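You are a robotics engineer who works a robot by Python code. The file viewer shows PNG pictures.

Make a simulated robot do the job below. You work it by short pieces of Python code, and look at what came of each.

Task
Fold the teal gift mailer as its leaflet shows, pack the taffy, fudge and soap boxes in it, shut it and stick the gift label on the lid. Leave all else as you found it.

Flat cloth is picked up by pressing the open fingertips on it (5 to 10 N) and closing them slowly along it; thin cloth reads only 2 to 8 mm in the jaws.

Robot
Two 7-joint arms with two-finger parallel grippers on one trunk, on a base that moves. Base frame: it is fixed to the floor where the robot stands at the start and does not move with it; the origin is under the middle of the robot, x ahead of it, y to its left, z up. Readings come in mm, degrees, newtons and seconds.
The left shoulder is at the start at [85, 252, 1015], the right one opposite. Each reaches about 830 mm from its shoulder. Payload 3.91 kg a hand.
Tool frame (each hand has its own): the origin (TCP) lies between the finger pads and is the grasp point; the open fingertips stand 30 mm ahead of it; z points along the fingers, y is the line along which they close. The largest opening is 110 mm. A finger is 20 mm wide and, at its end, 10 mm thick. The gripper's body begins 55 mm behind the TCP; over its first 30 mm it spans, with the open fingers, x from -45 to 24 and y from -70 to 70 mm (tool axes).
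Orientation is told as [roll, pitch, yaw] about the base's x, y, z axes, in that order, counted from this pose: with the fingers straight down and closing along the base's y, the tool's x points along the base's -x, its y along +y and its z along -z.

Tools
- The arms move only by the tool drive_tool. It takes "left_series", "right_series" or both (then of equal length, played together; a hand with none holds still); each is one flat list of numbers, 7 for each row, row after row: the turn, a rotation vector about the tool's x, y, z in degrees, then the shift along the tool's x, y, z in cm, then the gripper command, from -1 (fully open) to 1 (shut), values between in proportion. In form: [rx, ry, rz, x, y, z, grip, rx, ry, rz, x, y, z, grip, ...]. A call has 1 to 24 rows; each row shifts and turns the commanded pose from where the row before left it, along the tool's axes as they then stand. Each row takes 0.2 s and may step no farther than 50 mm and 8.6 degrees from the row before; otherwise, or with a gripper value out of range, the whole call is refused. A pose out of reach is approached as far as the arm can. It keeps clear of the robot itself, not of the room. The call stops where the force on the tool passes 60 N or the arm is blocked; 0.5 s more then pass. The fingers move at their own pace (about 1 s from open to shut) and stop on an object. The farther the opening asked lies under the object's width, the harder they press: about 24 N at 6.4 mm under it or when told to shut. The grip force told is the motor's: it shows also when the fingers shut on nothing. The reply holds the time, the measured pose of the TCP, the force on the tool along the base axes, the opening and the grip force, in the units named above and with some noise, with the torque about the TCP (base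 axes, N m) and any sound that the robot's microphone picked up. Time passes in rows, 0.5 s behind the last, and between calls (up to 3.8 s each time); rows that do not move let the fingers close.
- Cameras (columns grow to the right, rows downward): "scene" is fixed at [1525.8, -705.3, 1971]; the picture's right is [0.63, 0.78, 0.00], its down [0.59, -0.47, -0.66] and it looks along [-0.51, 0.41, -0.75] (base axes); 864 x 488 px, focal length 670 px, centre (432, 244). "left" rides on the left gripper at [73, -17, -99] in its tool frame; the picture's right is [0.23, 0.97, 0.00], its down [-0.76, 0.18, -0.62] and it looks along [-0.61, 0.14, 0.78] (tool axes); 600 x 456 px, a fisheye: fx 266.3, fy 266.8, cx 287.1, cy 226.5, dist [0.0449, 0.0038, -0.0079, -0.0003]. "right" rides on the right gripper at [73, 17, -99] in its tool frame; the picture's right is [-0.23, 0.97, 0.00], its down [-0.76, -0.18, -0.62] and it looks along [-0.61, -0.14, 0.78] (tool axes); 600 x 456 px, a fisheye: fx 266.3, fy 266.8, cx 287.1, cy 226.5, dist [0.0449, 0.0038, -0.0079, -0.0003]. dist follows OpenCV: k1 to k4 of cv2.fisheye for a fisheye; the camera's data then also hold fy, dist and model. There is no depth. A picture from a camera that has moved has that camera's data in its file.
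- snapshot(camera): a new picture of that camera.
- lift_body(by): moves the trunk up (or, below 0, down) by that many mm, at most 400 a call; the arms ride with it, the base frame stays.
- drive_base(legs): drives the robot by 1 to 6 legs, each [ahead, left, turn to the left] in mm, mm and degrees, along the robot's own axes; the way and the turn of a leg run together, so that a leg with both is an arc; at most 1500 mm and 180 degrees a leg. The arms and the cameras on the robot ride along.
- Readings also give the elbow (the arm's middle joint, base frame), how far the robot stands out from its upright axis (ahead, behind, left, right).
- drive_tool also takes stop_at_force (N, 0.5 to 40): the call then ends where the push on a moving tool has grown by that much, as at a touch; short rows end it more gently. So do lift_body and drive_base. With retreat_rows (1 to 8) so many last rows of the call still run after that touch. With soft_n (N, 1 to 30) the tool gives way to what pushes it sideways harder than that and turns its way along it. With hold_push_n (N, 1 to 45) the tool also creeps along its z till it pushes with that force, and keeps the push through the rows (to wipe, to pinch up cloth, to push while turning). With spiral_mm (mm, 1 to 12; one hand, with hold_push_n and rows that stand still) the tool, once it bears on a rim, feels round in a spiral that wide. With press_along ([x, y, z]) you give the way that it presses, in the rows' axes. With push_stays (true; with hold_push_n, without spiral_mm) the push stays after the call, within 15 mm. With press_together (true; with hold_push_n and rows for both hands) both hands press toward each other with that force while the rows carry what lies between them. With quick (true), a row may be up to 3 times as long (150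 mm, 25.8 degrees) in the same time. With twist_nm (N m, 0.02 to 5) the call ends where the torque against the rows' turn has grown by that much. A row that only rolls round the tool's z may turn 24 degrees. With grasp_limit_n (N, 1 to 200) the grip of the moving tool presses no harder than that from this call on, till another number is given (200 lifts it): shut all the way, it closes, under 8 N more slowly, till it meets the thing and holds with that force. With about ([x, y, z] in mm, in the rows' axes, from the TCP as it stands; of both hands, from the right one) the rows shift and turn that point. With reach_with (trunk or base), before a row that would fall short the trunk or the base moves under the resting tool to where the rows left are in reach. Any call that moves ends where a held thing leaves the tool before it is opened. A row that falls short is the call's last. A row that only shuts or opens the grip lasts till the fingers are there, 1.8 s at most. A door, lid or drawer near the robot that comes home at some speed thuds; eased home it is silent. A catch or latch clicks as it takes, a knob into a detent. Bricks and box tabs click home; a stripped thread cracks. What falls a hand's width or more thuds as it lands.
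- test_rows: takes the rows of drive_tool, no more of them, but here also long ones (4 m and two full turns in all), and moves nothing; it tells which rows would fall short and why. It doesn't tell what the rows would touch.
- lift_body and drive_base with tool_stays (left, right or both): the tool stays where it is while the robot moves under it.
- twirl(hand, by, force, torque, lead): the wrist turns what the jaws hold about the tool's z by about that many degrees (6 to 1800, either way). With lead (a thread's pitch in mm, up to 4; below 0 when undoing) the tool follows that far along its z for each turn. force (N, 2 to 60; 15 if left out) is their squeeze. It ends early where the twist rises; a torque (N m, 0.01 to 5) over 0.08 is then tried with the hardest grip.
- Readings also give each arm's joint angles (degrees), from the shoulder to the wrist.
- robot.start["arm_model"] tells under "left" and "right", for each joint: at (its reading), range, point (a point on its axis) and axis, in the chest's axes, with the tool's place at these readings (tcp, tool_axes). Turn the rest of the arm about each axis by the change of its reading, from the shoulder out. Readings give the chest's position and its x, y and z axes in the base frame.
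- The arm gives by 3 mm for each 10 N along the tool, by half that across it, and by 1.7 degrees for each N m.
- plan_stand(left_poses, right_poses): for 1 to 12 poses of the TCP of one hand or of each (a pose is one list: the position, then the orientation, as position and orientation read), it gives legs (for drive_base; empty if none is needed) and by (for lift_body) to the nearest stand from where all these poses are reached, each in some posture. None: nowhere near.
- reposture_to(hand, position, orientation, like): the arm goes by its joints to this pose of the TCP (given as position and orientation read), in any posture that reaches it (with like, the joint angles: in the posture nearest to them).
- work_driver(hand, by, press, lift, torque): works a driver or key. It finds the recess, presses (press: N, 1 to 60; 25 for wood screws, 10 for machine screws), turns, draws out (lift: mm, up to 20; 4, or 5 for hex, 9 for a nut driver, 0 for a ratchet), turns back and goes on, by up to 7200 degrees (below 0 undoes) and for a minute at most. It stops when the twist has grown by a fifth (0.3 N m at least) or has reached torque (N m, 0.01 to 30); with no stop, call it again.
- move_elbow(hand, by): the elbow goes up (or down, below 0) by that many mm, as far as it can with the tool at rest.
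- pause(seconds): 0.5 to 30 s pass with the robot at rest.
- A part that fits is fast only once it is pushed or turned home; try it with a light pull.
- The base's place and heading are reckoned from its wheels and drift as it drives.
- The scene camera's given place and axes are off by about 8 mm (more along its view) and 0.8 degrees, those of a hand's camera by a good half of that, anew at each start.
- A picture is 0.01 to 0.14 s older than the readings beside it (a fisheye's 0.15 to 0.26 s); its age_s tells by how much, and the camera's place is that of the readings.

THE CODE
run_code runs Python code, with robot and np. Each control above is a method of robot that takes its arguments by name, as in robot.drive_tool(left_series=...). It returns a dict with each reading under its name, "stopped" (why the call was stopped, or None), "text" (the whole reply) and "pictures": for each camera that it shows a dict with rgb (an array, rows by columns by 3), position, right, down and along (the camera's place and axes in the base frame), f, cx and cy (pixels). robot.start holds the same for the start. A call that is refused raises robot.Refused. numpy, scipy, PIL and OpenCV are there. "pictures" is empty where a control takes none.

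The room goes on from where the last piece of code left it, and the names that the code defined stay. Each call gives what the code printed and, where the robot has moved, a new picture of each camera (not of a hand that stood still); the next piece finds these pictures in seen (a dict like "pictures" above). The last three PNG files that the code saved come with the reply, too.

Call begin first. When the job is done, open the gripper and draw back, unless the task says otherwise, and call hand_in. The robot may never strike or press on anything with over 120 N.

Request:
begin()

```text
The code runs in /workdir/runs/start0.
time_s: 0.0
left_position: [478.2, 336.8, 1013.8]
left_orientation: [0.0, -0.1, 0.1]
left_contact_force: [-0.5, 0.1, 0.5]
left_moment: [-0.03, 0.0, 0.0]
left_finger_gap: 110.0
left_grip_force: 0.1
left_joint angles: [137.6, 59.1, -73.2, 103.2, -76.2, 115.2, -131.7]
left_elbow: [278.9, 521.4, 1067.1]
right_position: [421.1, -413.4, 935.4]
right_orientation: [0.0, -0.1, 0.1]
right_contact_force: [0.9, 0.1, 0.0]
right_moment: [0.0, -0.03, 0.01]
right_finger_gap: 110.0
right_grip_force: 0.0
right_joint angles: [12.2, 107.6, 32.6, 116.2, 108.4, -90.6, 34.6]
right_elbow: [152.0, -564.7, 1116.2]
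trunk travel left (down, up): [-275.0, 239.0]
robot x, y, heading: [0.6, 1.8, -0.0]
stands out: [531.0, 319.0, 597.0, 641.0]
chest position: [67.2, -0.1, 1027.6]
chest axes: [[0.82, 0.0, -0.5723], [0.0, 1.0, 0.0], [0.5723, 0.0, 0.82]]
at 0 s; pictures: scene, right, left
```

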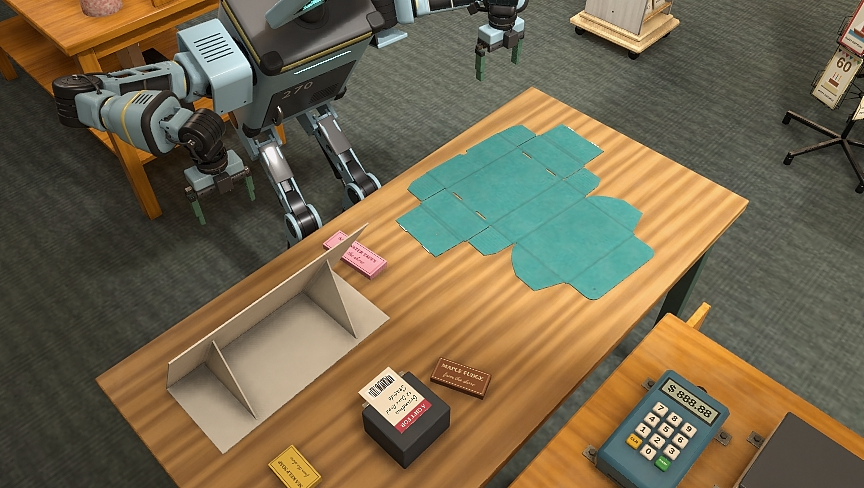

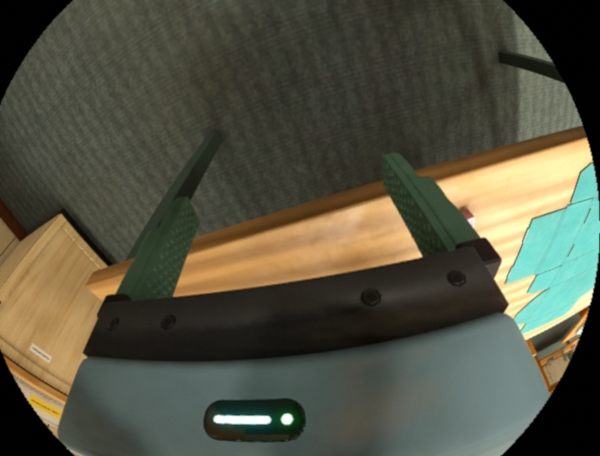

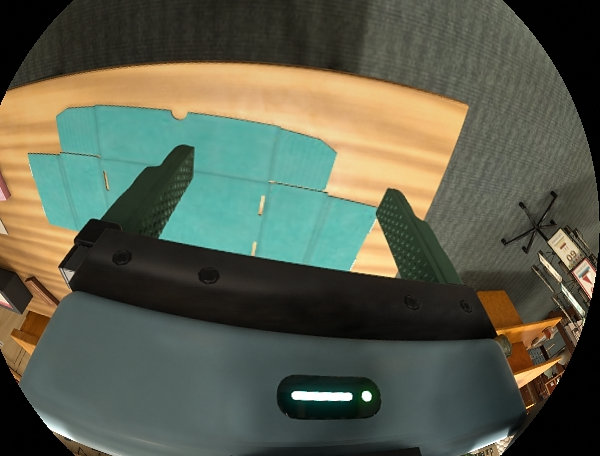

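```python
import cv2, numpy as np
from PIL import Image
print(robot.start.keys())
for k,v in robot.start.items():
    if k not in('pictures','text'): print(k,v)
for c,p in robot.start['pictures'].items():
    print(c,{k:v for k,v in p.items() if k!='rgb'})
im=robot.start['pictures']['scene']['rgb']
Image.fromarray(im[90:320,370:690]).resize((1280,920),Image.LANCZOS).save('a.png')
Image.fromarray(im[200:488,130:530]).resize((1200,864),Image.LANCZOS).save('b.png')
print([m for m in dir(robot) if not m.startswith('_')])
```

```text
dict_keys(['stopped', 'text', 'time_s', 'left_position', 'left_orientation', 'left_contact_force', 'left_moment', 'left_finger_gap', 'left_grip_force', 'left_joint angles', 'left_elbow', 'right_position', 'right_orientation', 'right_contact_force', 'right_moment', 'right_finger_gap', 'right_grip_force', 'right_joint angles', 'right_elbow', 'trunk travel left (down, up)', 'robot x, y, heading', 'stands out', 'chest position', 'chest axes', 'pictures', 'arm_model'])
stopped None
time_s 0.0
left_position [478.2, 336.8, 1013.8]
left_orientation [0.0, -0.1, 0.1]
left_contact_force [-0.5, 0.1, 0.5]
left_moment [-0.03, 0.0, 0.0]
left_finger_gap 110.0
left_grip_force 0.1
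left_joint angles [137.6, 59.1, -73.2, 103.2, -76.2, 115.2, -131.7]
left_elbow [278.9, 521.4, 1067.1]
right_position [421.1, -413.4, 935.4]
right_orientation [0.0, -0.1, 0.1]
right_contact_force [0.9, 0.1, 0.0]
right_moment [0.0, -0.03, 0.01]
right_finger_gap 110.0
right_grip_force 0.0
right_joint angles [12.2, 107.6, 32.6, 116.2, 108.4, -90.6, 34.6]
right_elbow [152.0, -564.7, 1116.2]
trunk travel left (down, up) [-275.0, 239.0]
robot x, y, heading [0.6, 1.8, -0.0]
stands out [531.0, 319.0, 597.0, 641.0]
chest position [67.2, -0.1, 1027.6]
chest axes [[0.82, 0.0, -0.5723], [0.0, 1.0, 0.0], [0.5723, 0.0, 0.82]]
arm_model {'left': {'at': [137.62, 59.08, -73.16, 103.21, -76.18, 115.16, -131.75], 'range': [[-66.0, 170.0], [-23.0, 147.0], [-147.0, 147.0], [2.0, 144.0], [-164.0, 164.0], [-115.0, 115.0], [-172.0, 172.0]], 'point': [[20.0, 182.0, 0.0], [20.0, 252.0, 0.0], [54.6, 337.7, 37.9], [145.5, 522.8, 150.4], [182.6, 478.1, 235.2], [235.1, 337.1, 380.1], [266.6, 337.1, 335.0]], 'axis': [[0.0, -1.0, 0.0], [-0.7387, 0.0, 0.6741], [-0.3464, -0.8579, -0.3796], [0.8745, -0.1489, -0.4615], [-0.2513, 0.6748, -0.6939], [0.6117, 0.6663, 0.4265], [-0.5721, 0.0002, 0.8202]], 'slides': [False, False, False, False, False, False, False], 'tcp': [343.8, 337.1, 224.3], 'tool_axes': [[-0.8202, -0.0007, -0.5721], [-0.0004, 1.0, -0.0006], [0.5721, -0.0002, -0.8202]]}, 'right': {'at': [12.24, 107.62, 32.61, 116.19, 108.44, -90.61, 34.56], 'range': [[-66.0, 170.0], [-23.0, 147.0], [-147.0, 147.0], [2.0, 144.0], [-164.0, 164.0], [-115.0, 115.0], [-172.0, 172.0]], 'point': [[20.0, -182.0, 0.0], [20.0, -252.0, 0.0], [13.6, -347.2, 29.5], [20.1, -564.3, 118.9], [93.6, -532.1, 183.0], [233.4, -413.6, 283.3], [264.9, -413.6, 238.2]], 'axis': [[0.0, -1.0, 0.0], [-0.9773, 0.0, -0.212], [-0.0642, -0.9531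, 0.2958], [-0.6968, 0.255, 0.6704], [0.6693, 0.567, 0.4801], [0.4649, -0.8237, 0.3246], [0.5724, -0.0001, -0.82]], 'slides': [False, False, False, False, False, False, False], 'tcp': [342.2, -413.6, 127.5], 'tool_axes': [[-0.82, 0.0002, -0.5724], [0.0003, 1.0, 0.0001], [0.5724, -0.0001, -0.82]]}}
scene {'position': array([1525.8, -705.3, 1971. ]), 'right': array([0.6256, 0.7802, 0.    ]), 'down': array([ 0.5876, -0.4712, -0.6578]), 'along': array([-0.5132,  0.4115, -0.7532]), 'f': 670.4, 'cx': 432.0, 'cy': 244.0, 'age_s': 0.106}
right {'position': array([ 347.9, -397.7, 1035.3]), 'right': array([ 2.266e-01,  9.740e-01, -2.000e-04]), 'down': array([ 0.7613, -0.177 ,  0.6238]), 'along': array([ 0.6074, -0.1415, -0.7816]), 'f': 266.3, 'cx': 287.1, 'cy': 226.5, 'fy': 266.8, 'dist': array([ 0.0449,  0.0038, -0.0079, -0.0003]), 'model': 'fisheye', 'age_s': 0.208}
left {'position': array([ 404.5,  320.1, 1111.3]), 'right': array([-2.282e-01,  9.736e-01,  1.000e-04]), 'down': array([0.7619, 0.1785, 0.6226]), 'along': array([ 0.6061,  0.1422, -0.7825]), 'f': 266.3, 'cx': 287.1, 'cy': 226.5, 'fy': 266.8, 'dist': array([ 0.0449,  0.0038, -0.0079, -0.0003]), 'model': 'fisheye', 'age_s': 0.231}
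['Refused', 'start']
at 0 s; pictures: a.png, b.png
```

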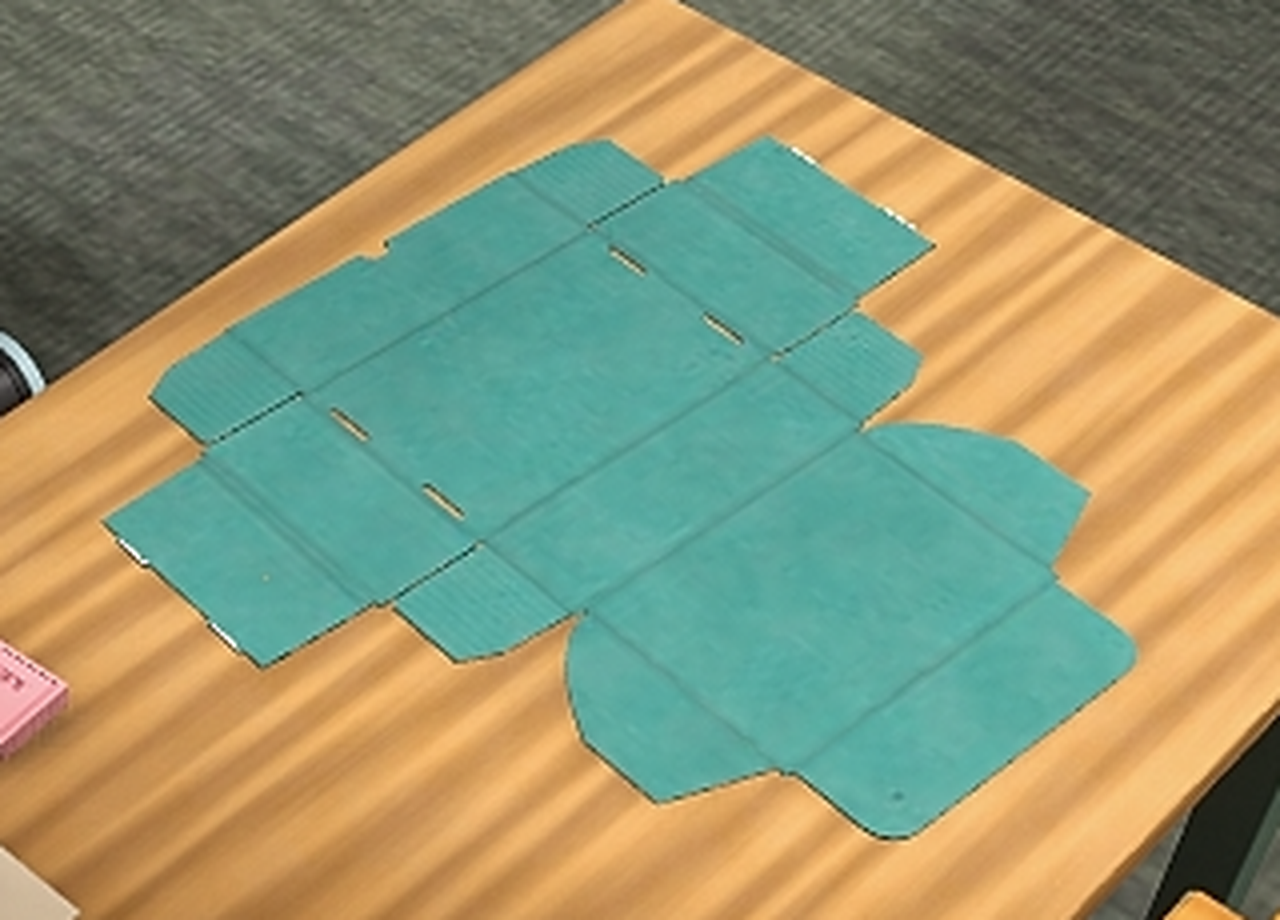

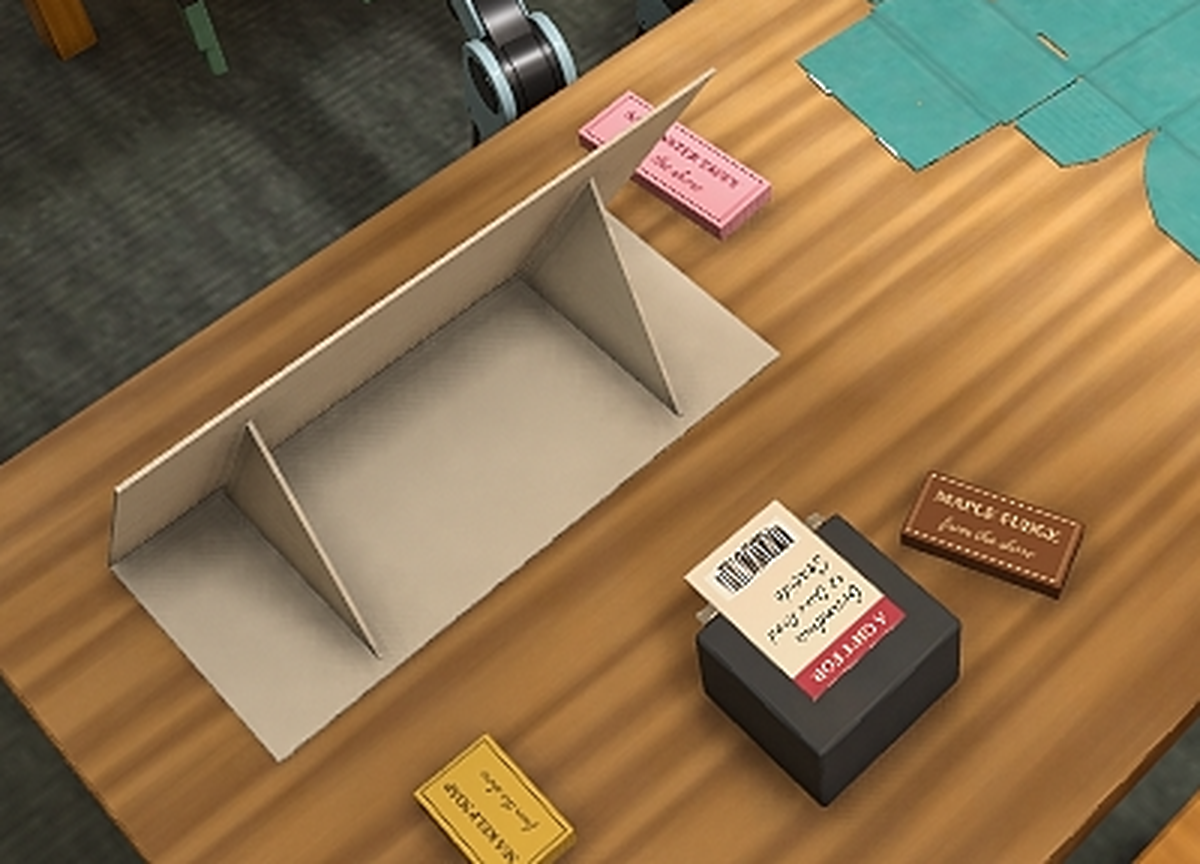

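```python
from scipy.spatial.transform import Rotation as Rot
import time
R0=np.diag([-1.,1,-1])
def o2R(o): return Rot.from_euler('xyz',o,degrees=True).as_matrix()@R0
def R2o(R): return Rot.from_matrix(R@R0).as_euler('xyz',degrees=True)
def ray(p,uv):
    u,v=uv
    if p.get('model')=='fisheye':
        K=np.array([[p['f'],0,p['cx']],[0,p['fy'],p['cy']],[0,0,1]])
        xd=(u-p['cx'])/p['f']; yd=(v-p['cy'])/p['fy']
        td=np.hypot(xd,yd); k=p['dist']; t=td
        for _ in range(30):
            t=t-(t*(1+k[0]*t**2+k[1]*t**4+k[2]*t**6+k[3]*t**8)-td)/(1+3*k[0]*t**2+5*k[1]*t**4+7*k[2]*t**6+9*k[3]*t**8)
        s=np.sin(t)/max(td,1e-9)
        d=np.array([xd*s,yd*s,np.cos(t)])
    else:
        d=np.array([(u-p['cx'])/p['f'],(v-p['cy'])/p['f'],1]); d/=np.linalg.norm(d)
    return np.array(p['position'],float), d[0]*np.array(p['right'])+d[1]*np.array(p['down'])+d[2]*np.array(p['along'])
def proj(p,X):
    X=np.atleast_2d(np.array(X,float))-p['position']
    x=X@p['right'];y=X@p['down'];z=X@p['along']
    if p.get('model')=='fisheye':
        r=np.hypot(x,y); t=np.arctan2(r,z);k=p['dist']
        td=t*(1+k[0]*t**2+k[1]*t**4+k[2]*t**6+k[3]*t**8)
        return np.c_[p['cx']+p['f']*td*x/np.maximum(r,1e-9),p['cy']+p['fy']*td*y/np.maximum(r,1e-9)]
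    return np.c_[p['cx']+p['f']*x/z,p['cy']+p['f']*y/z]
def onz(p,uv,z):
    o,d=ray(p,uv); return o+d*(z-o[2])/d[2]
def tri(*obs):
    A=np.zeros((3,3));b=np.zeros(3);rs=[]
    for p,uv in obs:
        o,d=ray(p,uv);M=np.eye(3)-np.outer(d,d);A+=M;b+=M@o;rs.append((o,M))
    X=np.linalg.solve(A,b)
    return X,[round(float(np.linalg.norm(M@(X-o))),1) for o,M in rs]
np.set_printoptions(precision=1,suppress=True,linewidth=160)
P0=robot.start['pictures']
S=P0['scene'];L=P0['left']
print(tri((S,(533,87)),(L,(468,104))))
print(tri((S,(370+378/4,90+255/4)),(L,(180,118))))
print(tri((S,(370+105/4,90+522/4)),(L,(28,153))))
print(tri((S,(370+768/4,90+137/4)),(L,(377,206))))
```

```text
(array([396.8, 591.3, 755.4]), [0.5, 0.5])
(array([519.4, 208.3, 783.7]), [3.5, 3.5])
(array([602.4, -82.2, 789.2]), [5.5, 5.5])
(array([592.3, 509.4, 776.5]), [0.7, 0.7])
at 0 s; pictures: none, as the robot has not moved
```

```python
zt=772
for n,uv in dict(tab_nl=(533,87),tab_fl=(748,201),tab_nr=(96,378),stand_a=(167,388),stand_b=(223,453),stand_c=(390,318),taffy=(355,255),fudge=(461,378),soap=(295,468),disp=(405,468)).items():
    print(n,onz(S,uv,zt))
def A(x,y): return (370+x/4,90+y/4)
for n,uv in dict(fr=A(303,393),fl=A(592,227),bl=A(775,357),br=A(482,542),lidr=A(585,612),lidl=A(863,428),tr=A(785,772),tl=A(1057,578),sr1=A(105,522),sr2=A(263,666),sl1=A(768,137),sl2=A(935,245),fwr=A(228,330),fwl=A(515,172)).items():
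    print(n,onz(S,uv,zt))
print(onz(S,(367,223),950),onz(S,(169,363),950))
```

```text
tab_nl [412.  574.2 772. ]
tab_fl [1094.1  659.8  772. ]
tab_nr [ 564.5 -805.2  772. ]
stand_a [ 675.6 -702.8  772. ]
stand_b [ 868.9 -678.6  772. ]
stand_c [ 817.9 -254.3  772. ]
taffy [ 622.8 -212.3  772. ]
fudge [1026.1 -229.5  772. ]
soap [ 977.8 -588.7  772. ]
disp [1104.3 -430.9  772. ]
fr [583.   95.8 772. ]
fl [581.2 351.8 772. ]
bl [748.7 355.8 772. ]
br [751.3  98.2 772. ]
lidr [831.7 108.  772. ]
lidl [829.  351.9 772. ]
tr [989.9 113.2 772. ]
tl [989.4 348.1 772. ]
sr1 [594.4 -70.8 772. ]
sr2 [744.6 -67.7 772. ]
sl1 [588.7 514.9 772. ]
sl2 [739.6 519.7 772. ]
fwr [506.7  95.  772. ]
fwl [505.6 350.2 772. ]
[ 700.4 -216.7  950. ] [ 757.9 -679.7  950. ]
at 0 s; pictures: none, as the robot has not moved
```

```python
ST={k:v for k,v in robot.start.items()}
GR={'left':-1.,'right':-1.}
def upd(r):
    for k,v in r.items():
        if k!='pictures': ST[k]=v
    return r
def pose(h): return np.array(ST[h+'_position'],float), o2R(ST[h+'_orientation'])
def g_of(mm): return float(np.clip(1-2*mm/110.,-1,1))
def brief(r,hs=('left','right')):
    s='t=%.1f stopped=%s'%(r['time_s'],r['stopped'])
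    for h in hs:
        if h+'_position' in r:
            s+='\n  %s p=%s o=%s F=%s M=%s gap=%s gf=%s'%(h,r[h+'_position'],r[h+'_orientation'],r[h+'_contact_force'],r[h+'_moment'],r[h+'_finger_gap'],r[h+'_grip_force'])
    for k in r:
        if 'sound' in k or 'heard' in k: s+='\n  %s: %s'%(k,r[k])
    print(s)
def interp(p0,Ra,p1,Rb,step=40,ang=7.5,n=None):
    rv=Rot.from_matrix(Ra.T@Rb).as_rotvec()
    if n is None: n=int(max(1,np.ceil(np.linalg.norm(p1-p0)/step),np.ceil(np.degrees(np.linalg.norm(rv))/ang)))
    return [(p0+(p1-p0)*i/n, Ra@Rot.from_rotvec(rv*i/n).as_matrix()) for i in range(1,n+1)]
def rows_of(p,R,poses,grips):
    out=[]
    if np.isscalar(grips): grips=[grips]*len(poses)
    for (q,Q),g in zip(poses,grips):
        rv=np.degrees(Rot.from_matrix(R.T@Q).as_rotvec()); d=R.T@(q-p)/10
        out.append([float(x) for x in rv]+[float(x) for x in d]+[float(g)]); p,R=q,Q
    return out
def flat(rows): return [x for r in rows for x in r]
def go(h,p1=None,o=None,grip=None,step=40,ang=7.5,n=None,quiet=False,hold=0,**kw):
    p0,Ra=pose(h)
    p1=p0 if p1 is None else np.array(p1,float)
    Rb=Ra if o is None else (np.array(o) if np.ndim(o)==2 else o2R(o))
    if grip is not None: GR[h]=g_of(grip)
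    ps=interp(p0,Ra,p1,Rb,step,ang,n); ps+= [ps[-1]]*hold
    rows=rows_of(p0,Ra,ps,GR[h])
    for i in range(0,len(rows),24):
        r=upd(robot.drive_tool(**{h+'_series':flat(rows[i:i+24])},**kw))
        if r['stopped']: break
    if not quiet: brief(r,(h,))
    return r
def test(h,p1,o):
    p0,Ra=pose(h); Rb=np.array(o) if np.ndim(o)==2 else o2R(o)
    rows=rows_of(p0,Ra,[(np.array(p1,float),Rb)],GR[h])
    r=robot.test_rows(**{h+'_series':flat(rows)}); return r['text']
print(test('right',[430,-470,950],[0,-45,0]))
r=go('right',[430,-470,950],[0,-45,0])
print(r['text'])
```

```text
every row is in reach
t=1.6 stopped=None
  right p=[431.0, -471.0, 949.9] o=[0.2, -44.9, -0.3] F=[0.0, 0.3, -0.7] M=[0.0, 0.03, 0.04] gap=110.0 gf=0.1
time_s: 1.6
left_position: [478.1, 336.8, 1013.9]
left_orientation: [0.0, -0.1, 0.1]
left_contact_force: [-0.2, 0.2, -0.5]
left_moment: [-0.02, 0.0, -0.02]
left_finger_gap: 110.0
left_grip_force: 0.0
left_joint angles: [137.6, 59.1, -73.1, 103.2, -76.2, 115.2, -131.8]
left_elbow: [278.9, 521.4, 1067.1]
right_position: [431.0, -471.0, 949.9]
right_orientation: [0.2, -44.9, -0.3]
right_contact_force: [0.0, 0.3, -0.7]
right_moment: [0.0, 0.03, 0.04]
right_finger_gap: 110.0
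right_grip_force: 0.1
right_joint angles: [23.9, 63.2, 45.1, 132.9, 69.9, -90.3, 22.1]
right_elbow: [82.0, -555.9, 883.1]
right joints allow a turn about the tool's z of: [160.0, -200.0]
trunk travel left (down, up): [-275.0, 239.0]
robot x, y, heading: [0.6, 1.8, -0.0]
stands out: [531.0, 319.0, 597.0, 633.0]
chest position: [67.1, -0.2, 1027.6]
chest axes: [[0.8201, 0.0001, -0.5723], [0.0, 1.0, 0.0001], [0.5723, 0.0, 0.8201]]
at 2 s; pictures: scene, right
```

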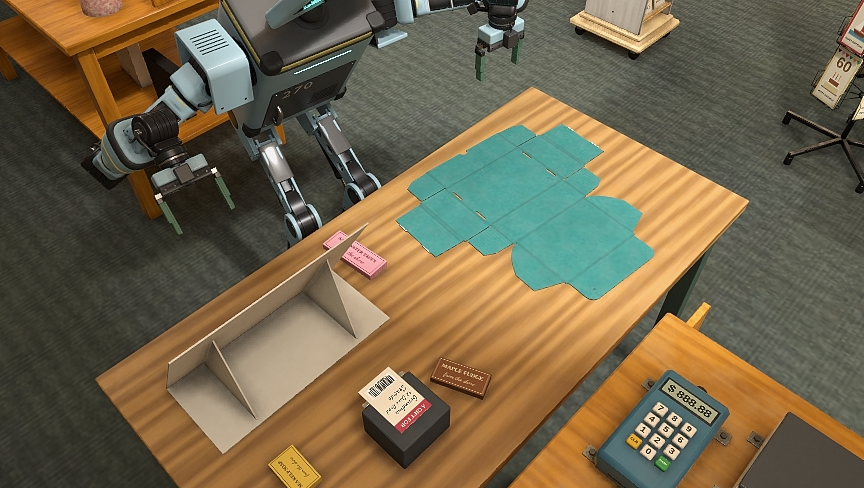

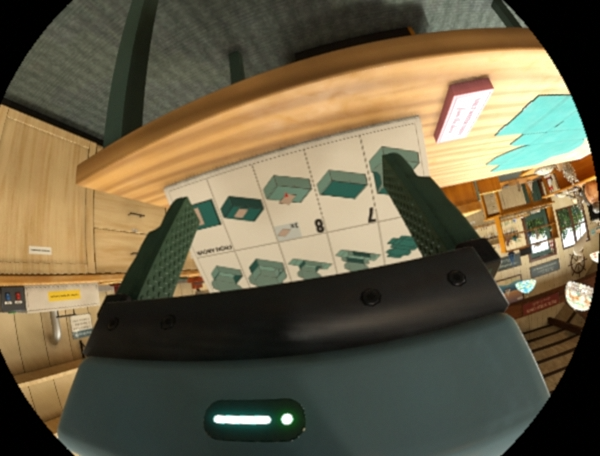

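```python
def persp(p,look,up=(0,0,1),fov=70,W=1200,H=900):
    z=np.array(look,float)-p['position']; z/=np.linalg.norm(z)
    x=np.cross(z,up); x/=np.linalg.norm(x); y=np.cross(z,x)
    f=W/2/np.tan(np.radians(fov/2))
    u,v=np.meshgrid(np.arange(W)-W/2,np.arange(H)-H/2)
    D=u[...,None]*x+v[...,None]*y+f*z
    uv=proj(p,p['position']+D.reshape(-1,3)).reshape(H,W,2).astype(np.float32)
    return cv2.remap(np.ascontiguousarray(p['rgb']),uv[...,0],uv[...,1],cv2.INTER_CUBIC)
def save(im,n): Image.fromarray(im).save(n)
def snap(c):
    r=robot.snapshot(camera=c); return r['pictures'][c]
r=go('right',[560,-480,990],[0,-60,5])
p=snap('right'); LF=[p]
save(persp(p,[690,-480,880],fov=100),'a.png')
```

```text
t=2.9 stopped=None
  right p=[559.3, -479.1, 990.7] o=[-0.4, -59.7, 5.2] F=[0.1, 0.0, 0.0] M=[-0.01, 0.01, -0.01] gap=110.0 gf=0.0
at 3 s; pictures: scene, right, a.png
```

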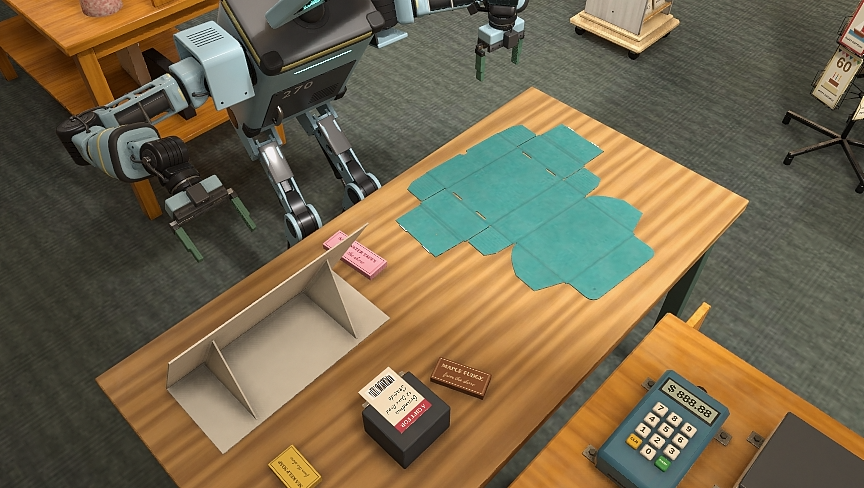

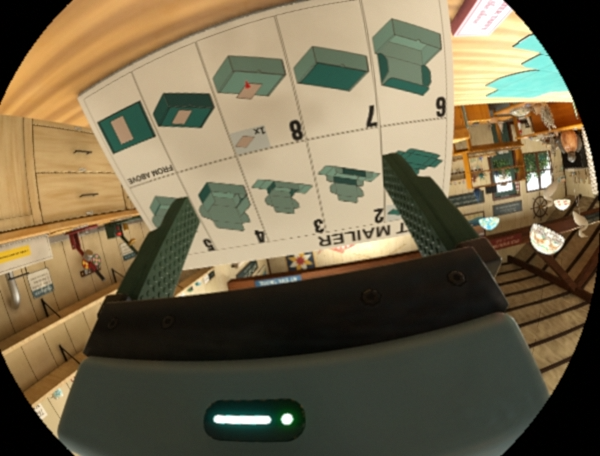

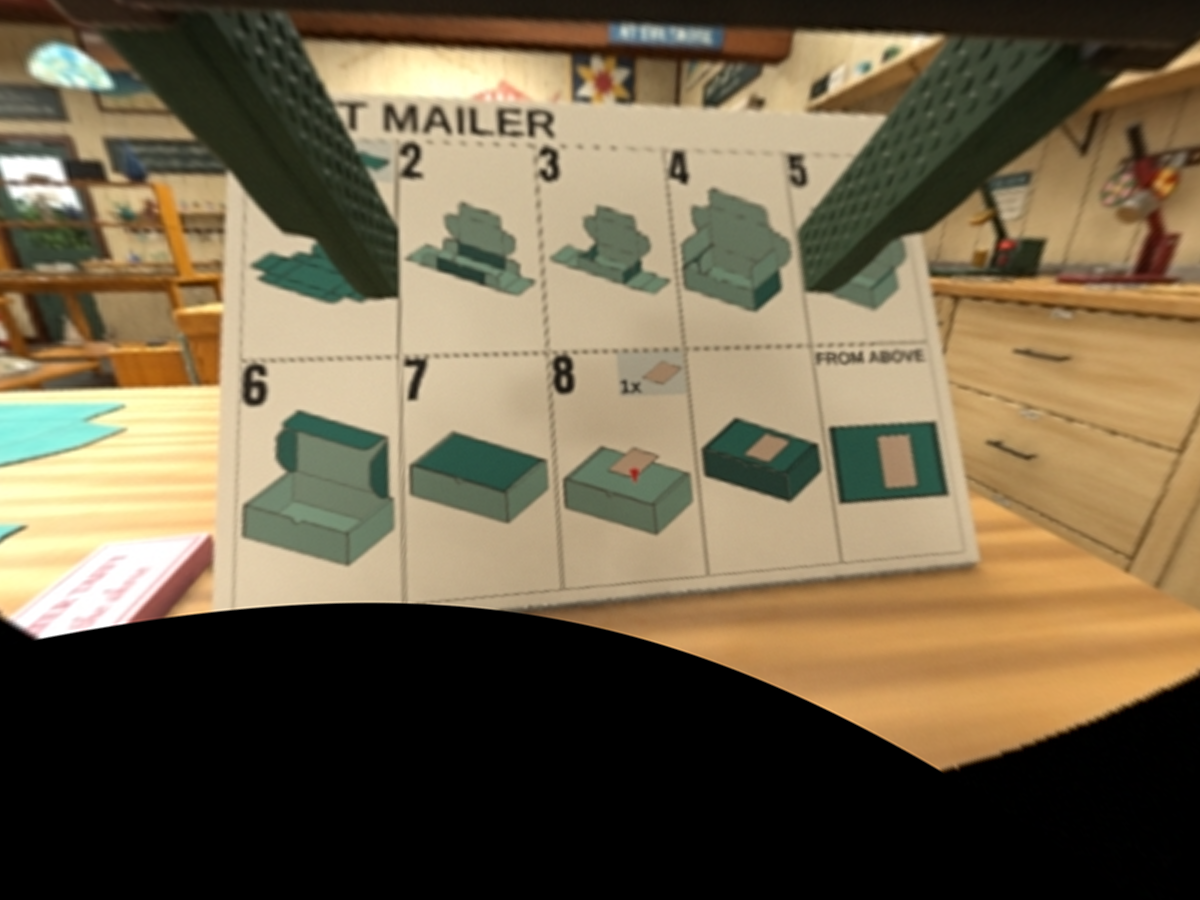

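```python
p=LF[0]
print(p['position'])
print(tri((S,(167,388)),(p,(79,97))))
def onplane(p,uv,P,n):
    o,d=ray(p,uv); return o+d*((P-o)@n)/(d@n)
print(tri((S,(367,223)),(p,(443,226))))
print(tri((S,(169,363)),(p,(178,265))))
```

```text
[ 436.1 -472.7  977.7]
(array([ 695. , -705.8,  803.2]), [3.7, 3.7])
(array([ 791.2, -269.8, 1065. ]), [2.1, 2.1])
(array([ 837.5, -684.3, 1058.3]), [2.4, 2.4])
at 3 s; pictures: none, as the robot has not moved
```

```python
a=np.array([695,-706,803.]);b=np.array([837.5,-684,1058]);c=np.array([791,-270,1065.])
ex=(b-c)/np.linalg.norm(b-c); ey=(a-b); ey-=ex*(ex@ey); ey/=np.linalg.norm(ey)
def rect(p,O,ex,ey,w,h,s):
    u,v=np.meshgrid(np.arange(int(w*s))/s,np.arange(int(h*s))/s)
    X=O+u[...,None]*ex+v[...,None]*ey
    uv=proj(p,X.reshape(-1,3)).reshape(u.shape+(2,)).astype(np.float32)
    return cv2.remap(np.ascontiguousarray(p['rgb']),uv[...,0],uv[...,1],cv2.INTER_CUBIC)
for i,y in enumerate([-360,-470,-590]):
    go('right',[680+(-y-470)*0.11,y,1050],[0,-55,10])
    p=snap('right');LF.append(p)
    save(rect(p,c-ex*10+ex*(i*100),ex,ey,260,200,5),'l%d.png'%i)
```

```text
t=4.7 stopped=None
  right p=[668.0, -360.4, 1049.0] o=[0.0, -55.2, 10.4] F=[1.1, 0.2, 0.2] M=[0.02, -0.01, -0.02] gap=110.0 gf=0.0
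t=5.8 stopped=None
  right p=[678.1, -468.9, 1050.1] o=[0.2, -55.4, 9.9] F=[-0.7, 0.4, 0.0] M=[-0.01, 0.0, 0.01] gap=110.0 gf=0.1
t=7.0 stopped=None
  right p=[692.4, -590.1, 1049.9] o=[-0.3, -54.7, 10.0] F=[-0.6, -0.7, -0.4] M=[0.01, -0.01, -0.03] gap=110.0 gf=0.1
at 7 s; pictures: scene, right, l0.png, l1.png, l2.png
```

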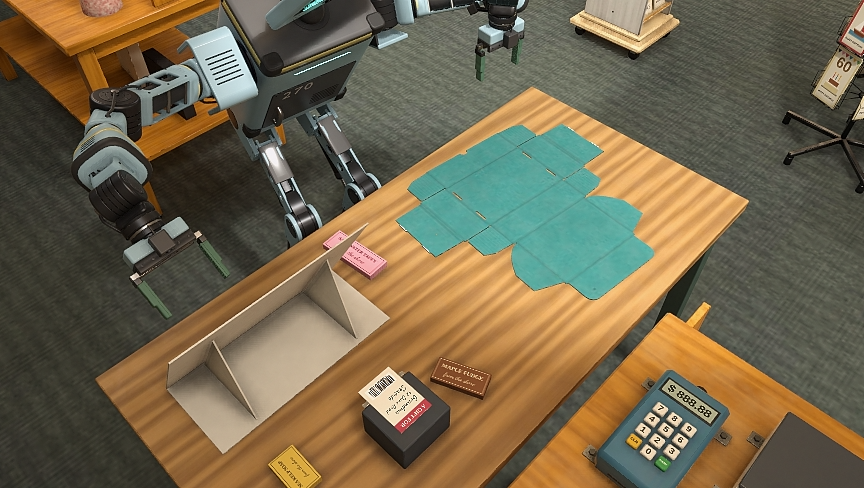

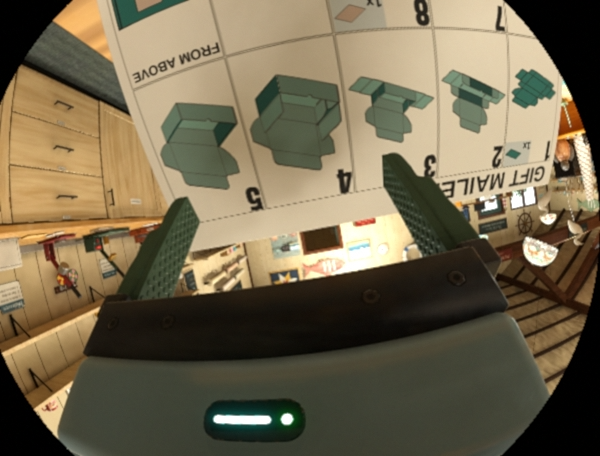

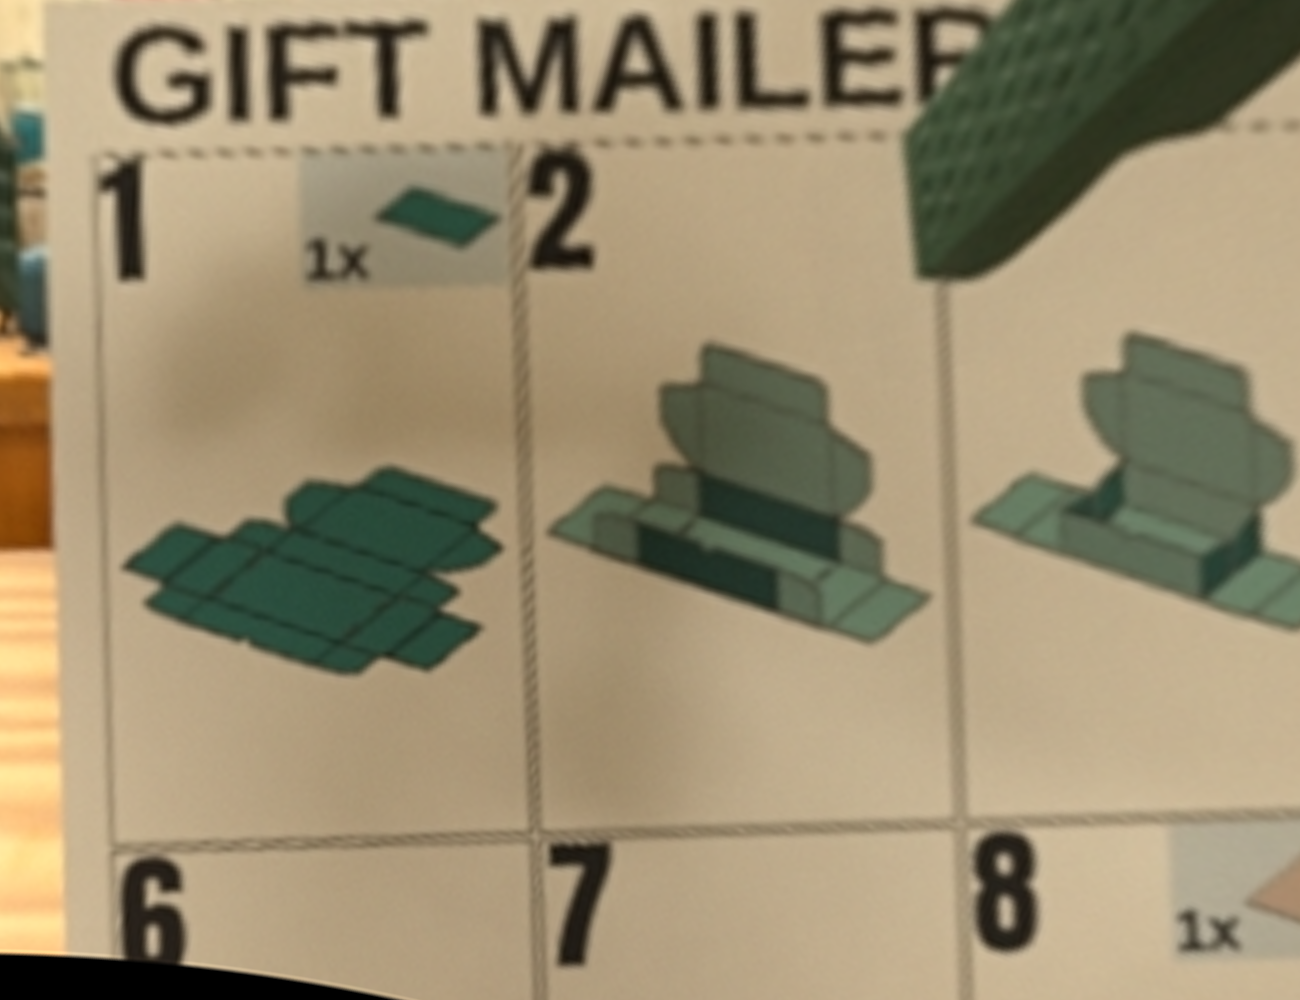

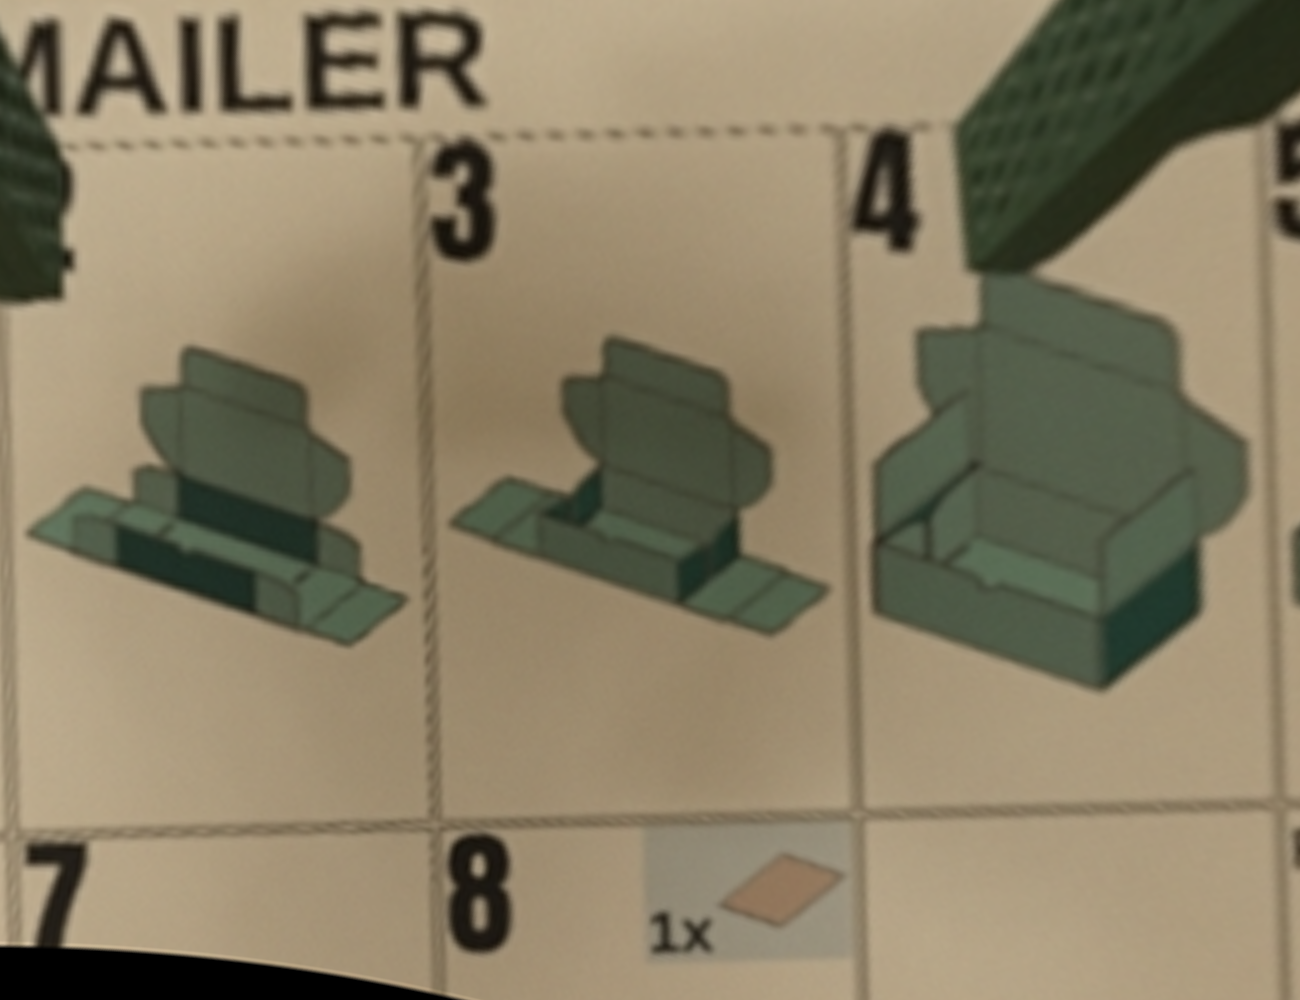

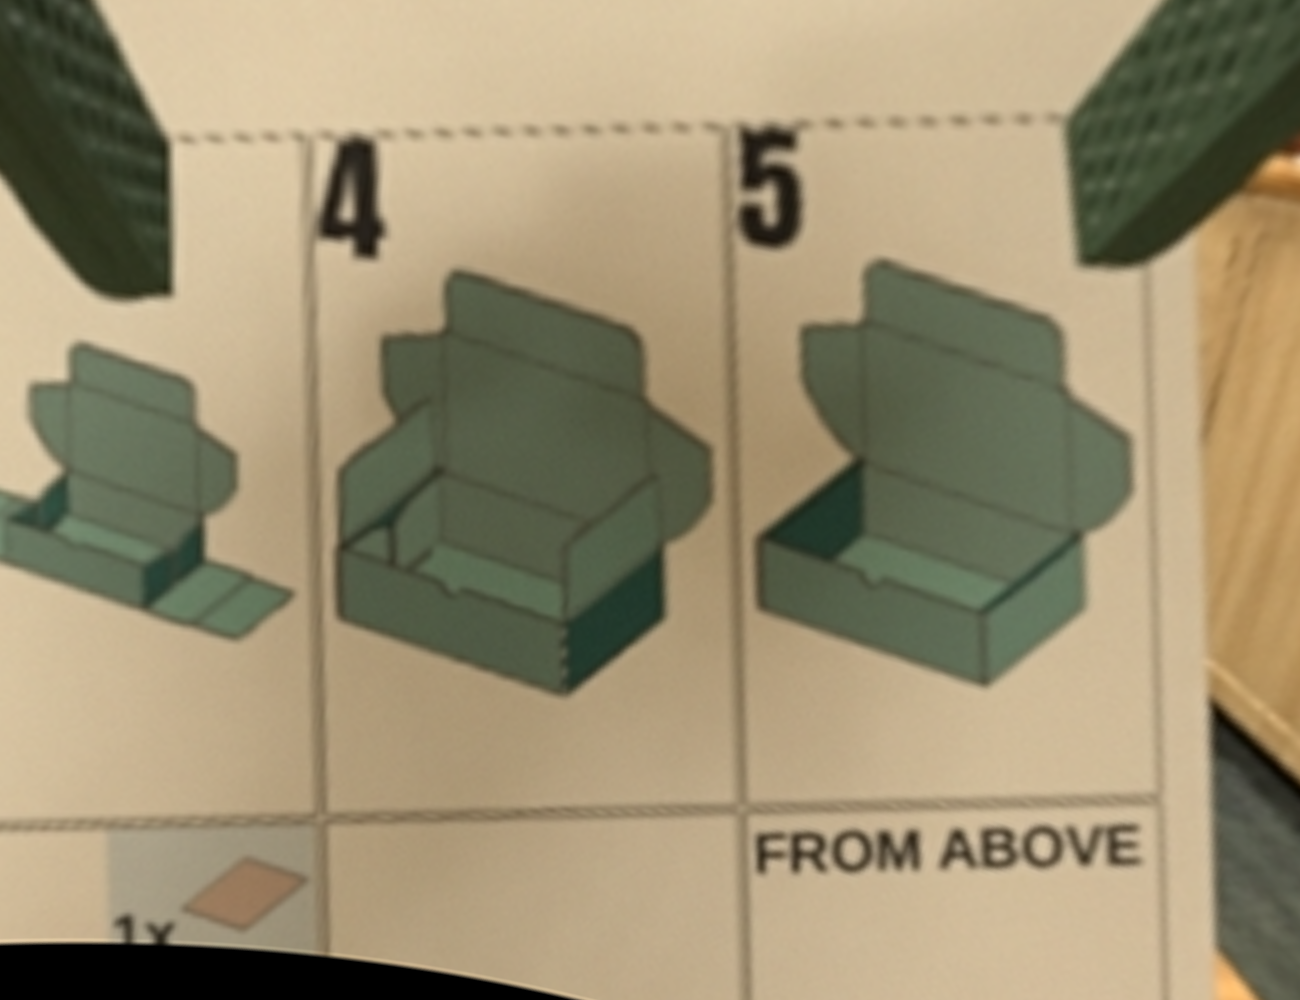

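```python
for i,y in enumerate([-590,-470,-370]):
    go('right',[640+(-y-470)*0.11,y,950],[0,-52,10])
    p=snap('right');LF.append(p)
    save(rect(p,c-ex*10+ex*((2-i)*100)+ey*140,ex,ey,260,170,5),'l%d.png'%i)
```

```text
t=8.0 stopped=None
  right p=[652.9, -590.9, 951.7] o=[0.1, -52.3, 9.6] F=[0.3, -0.2, 0.6] M=[0.01, 0.02, -0.01] gap=110.0 gf=0.0
t=9.3 stopped=None
  right p=[640.9, -470.7, 949.5] o=[0.0, -51.5, 10.0] F=[-0.6, 0.4, 0.1] M=[-0.01, 0.03, -0.02] gap=110.0 gf=0.1
t=10.3 stopped=None
  right p=[628.3, -370.0, 949.8] o=[0.0, -52.1, 9.9] F=[-0.8, -0.7, -0.5] M=[0.01, -0.01, 0.01] gap=110.0 gf=0.1
at 10 s; pictures: scene, right, l0.png, l1.png, l2.png
```

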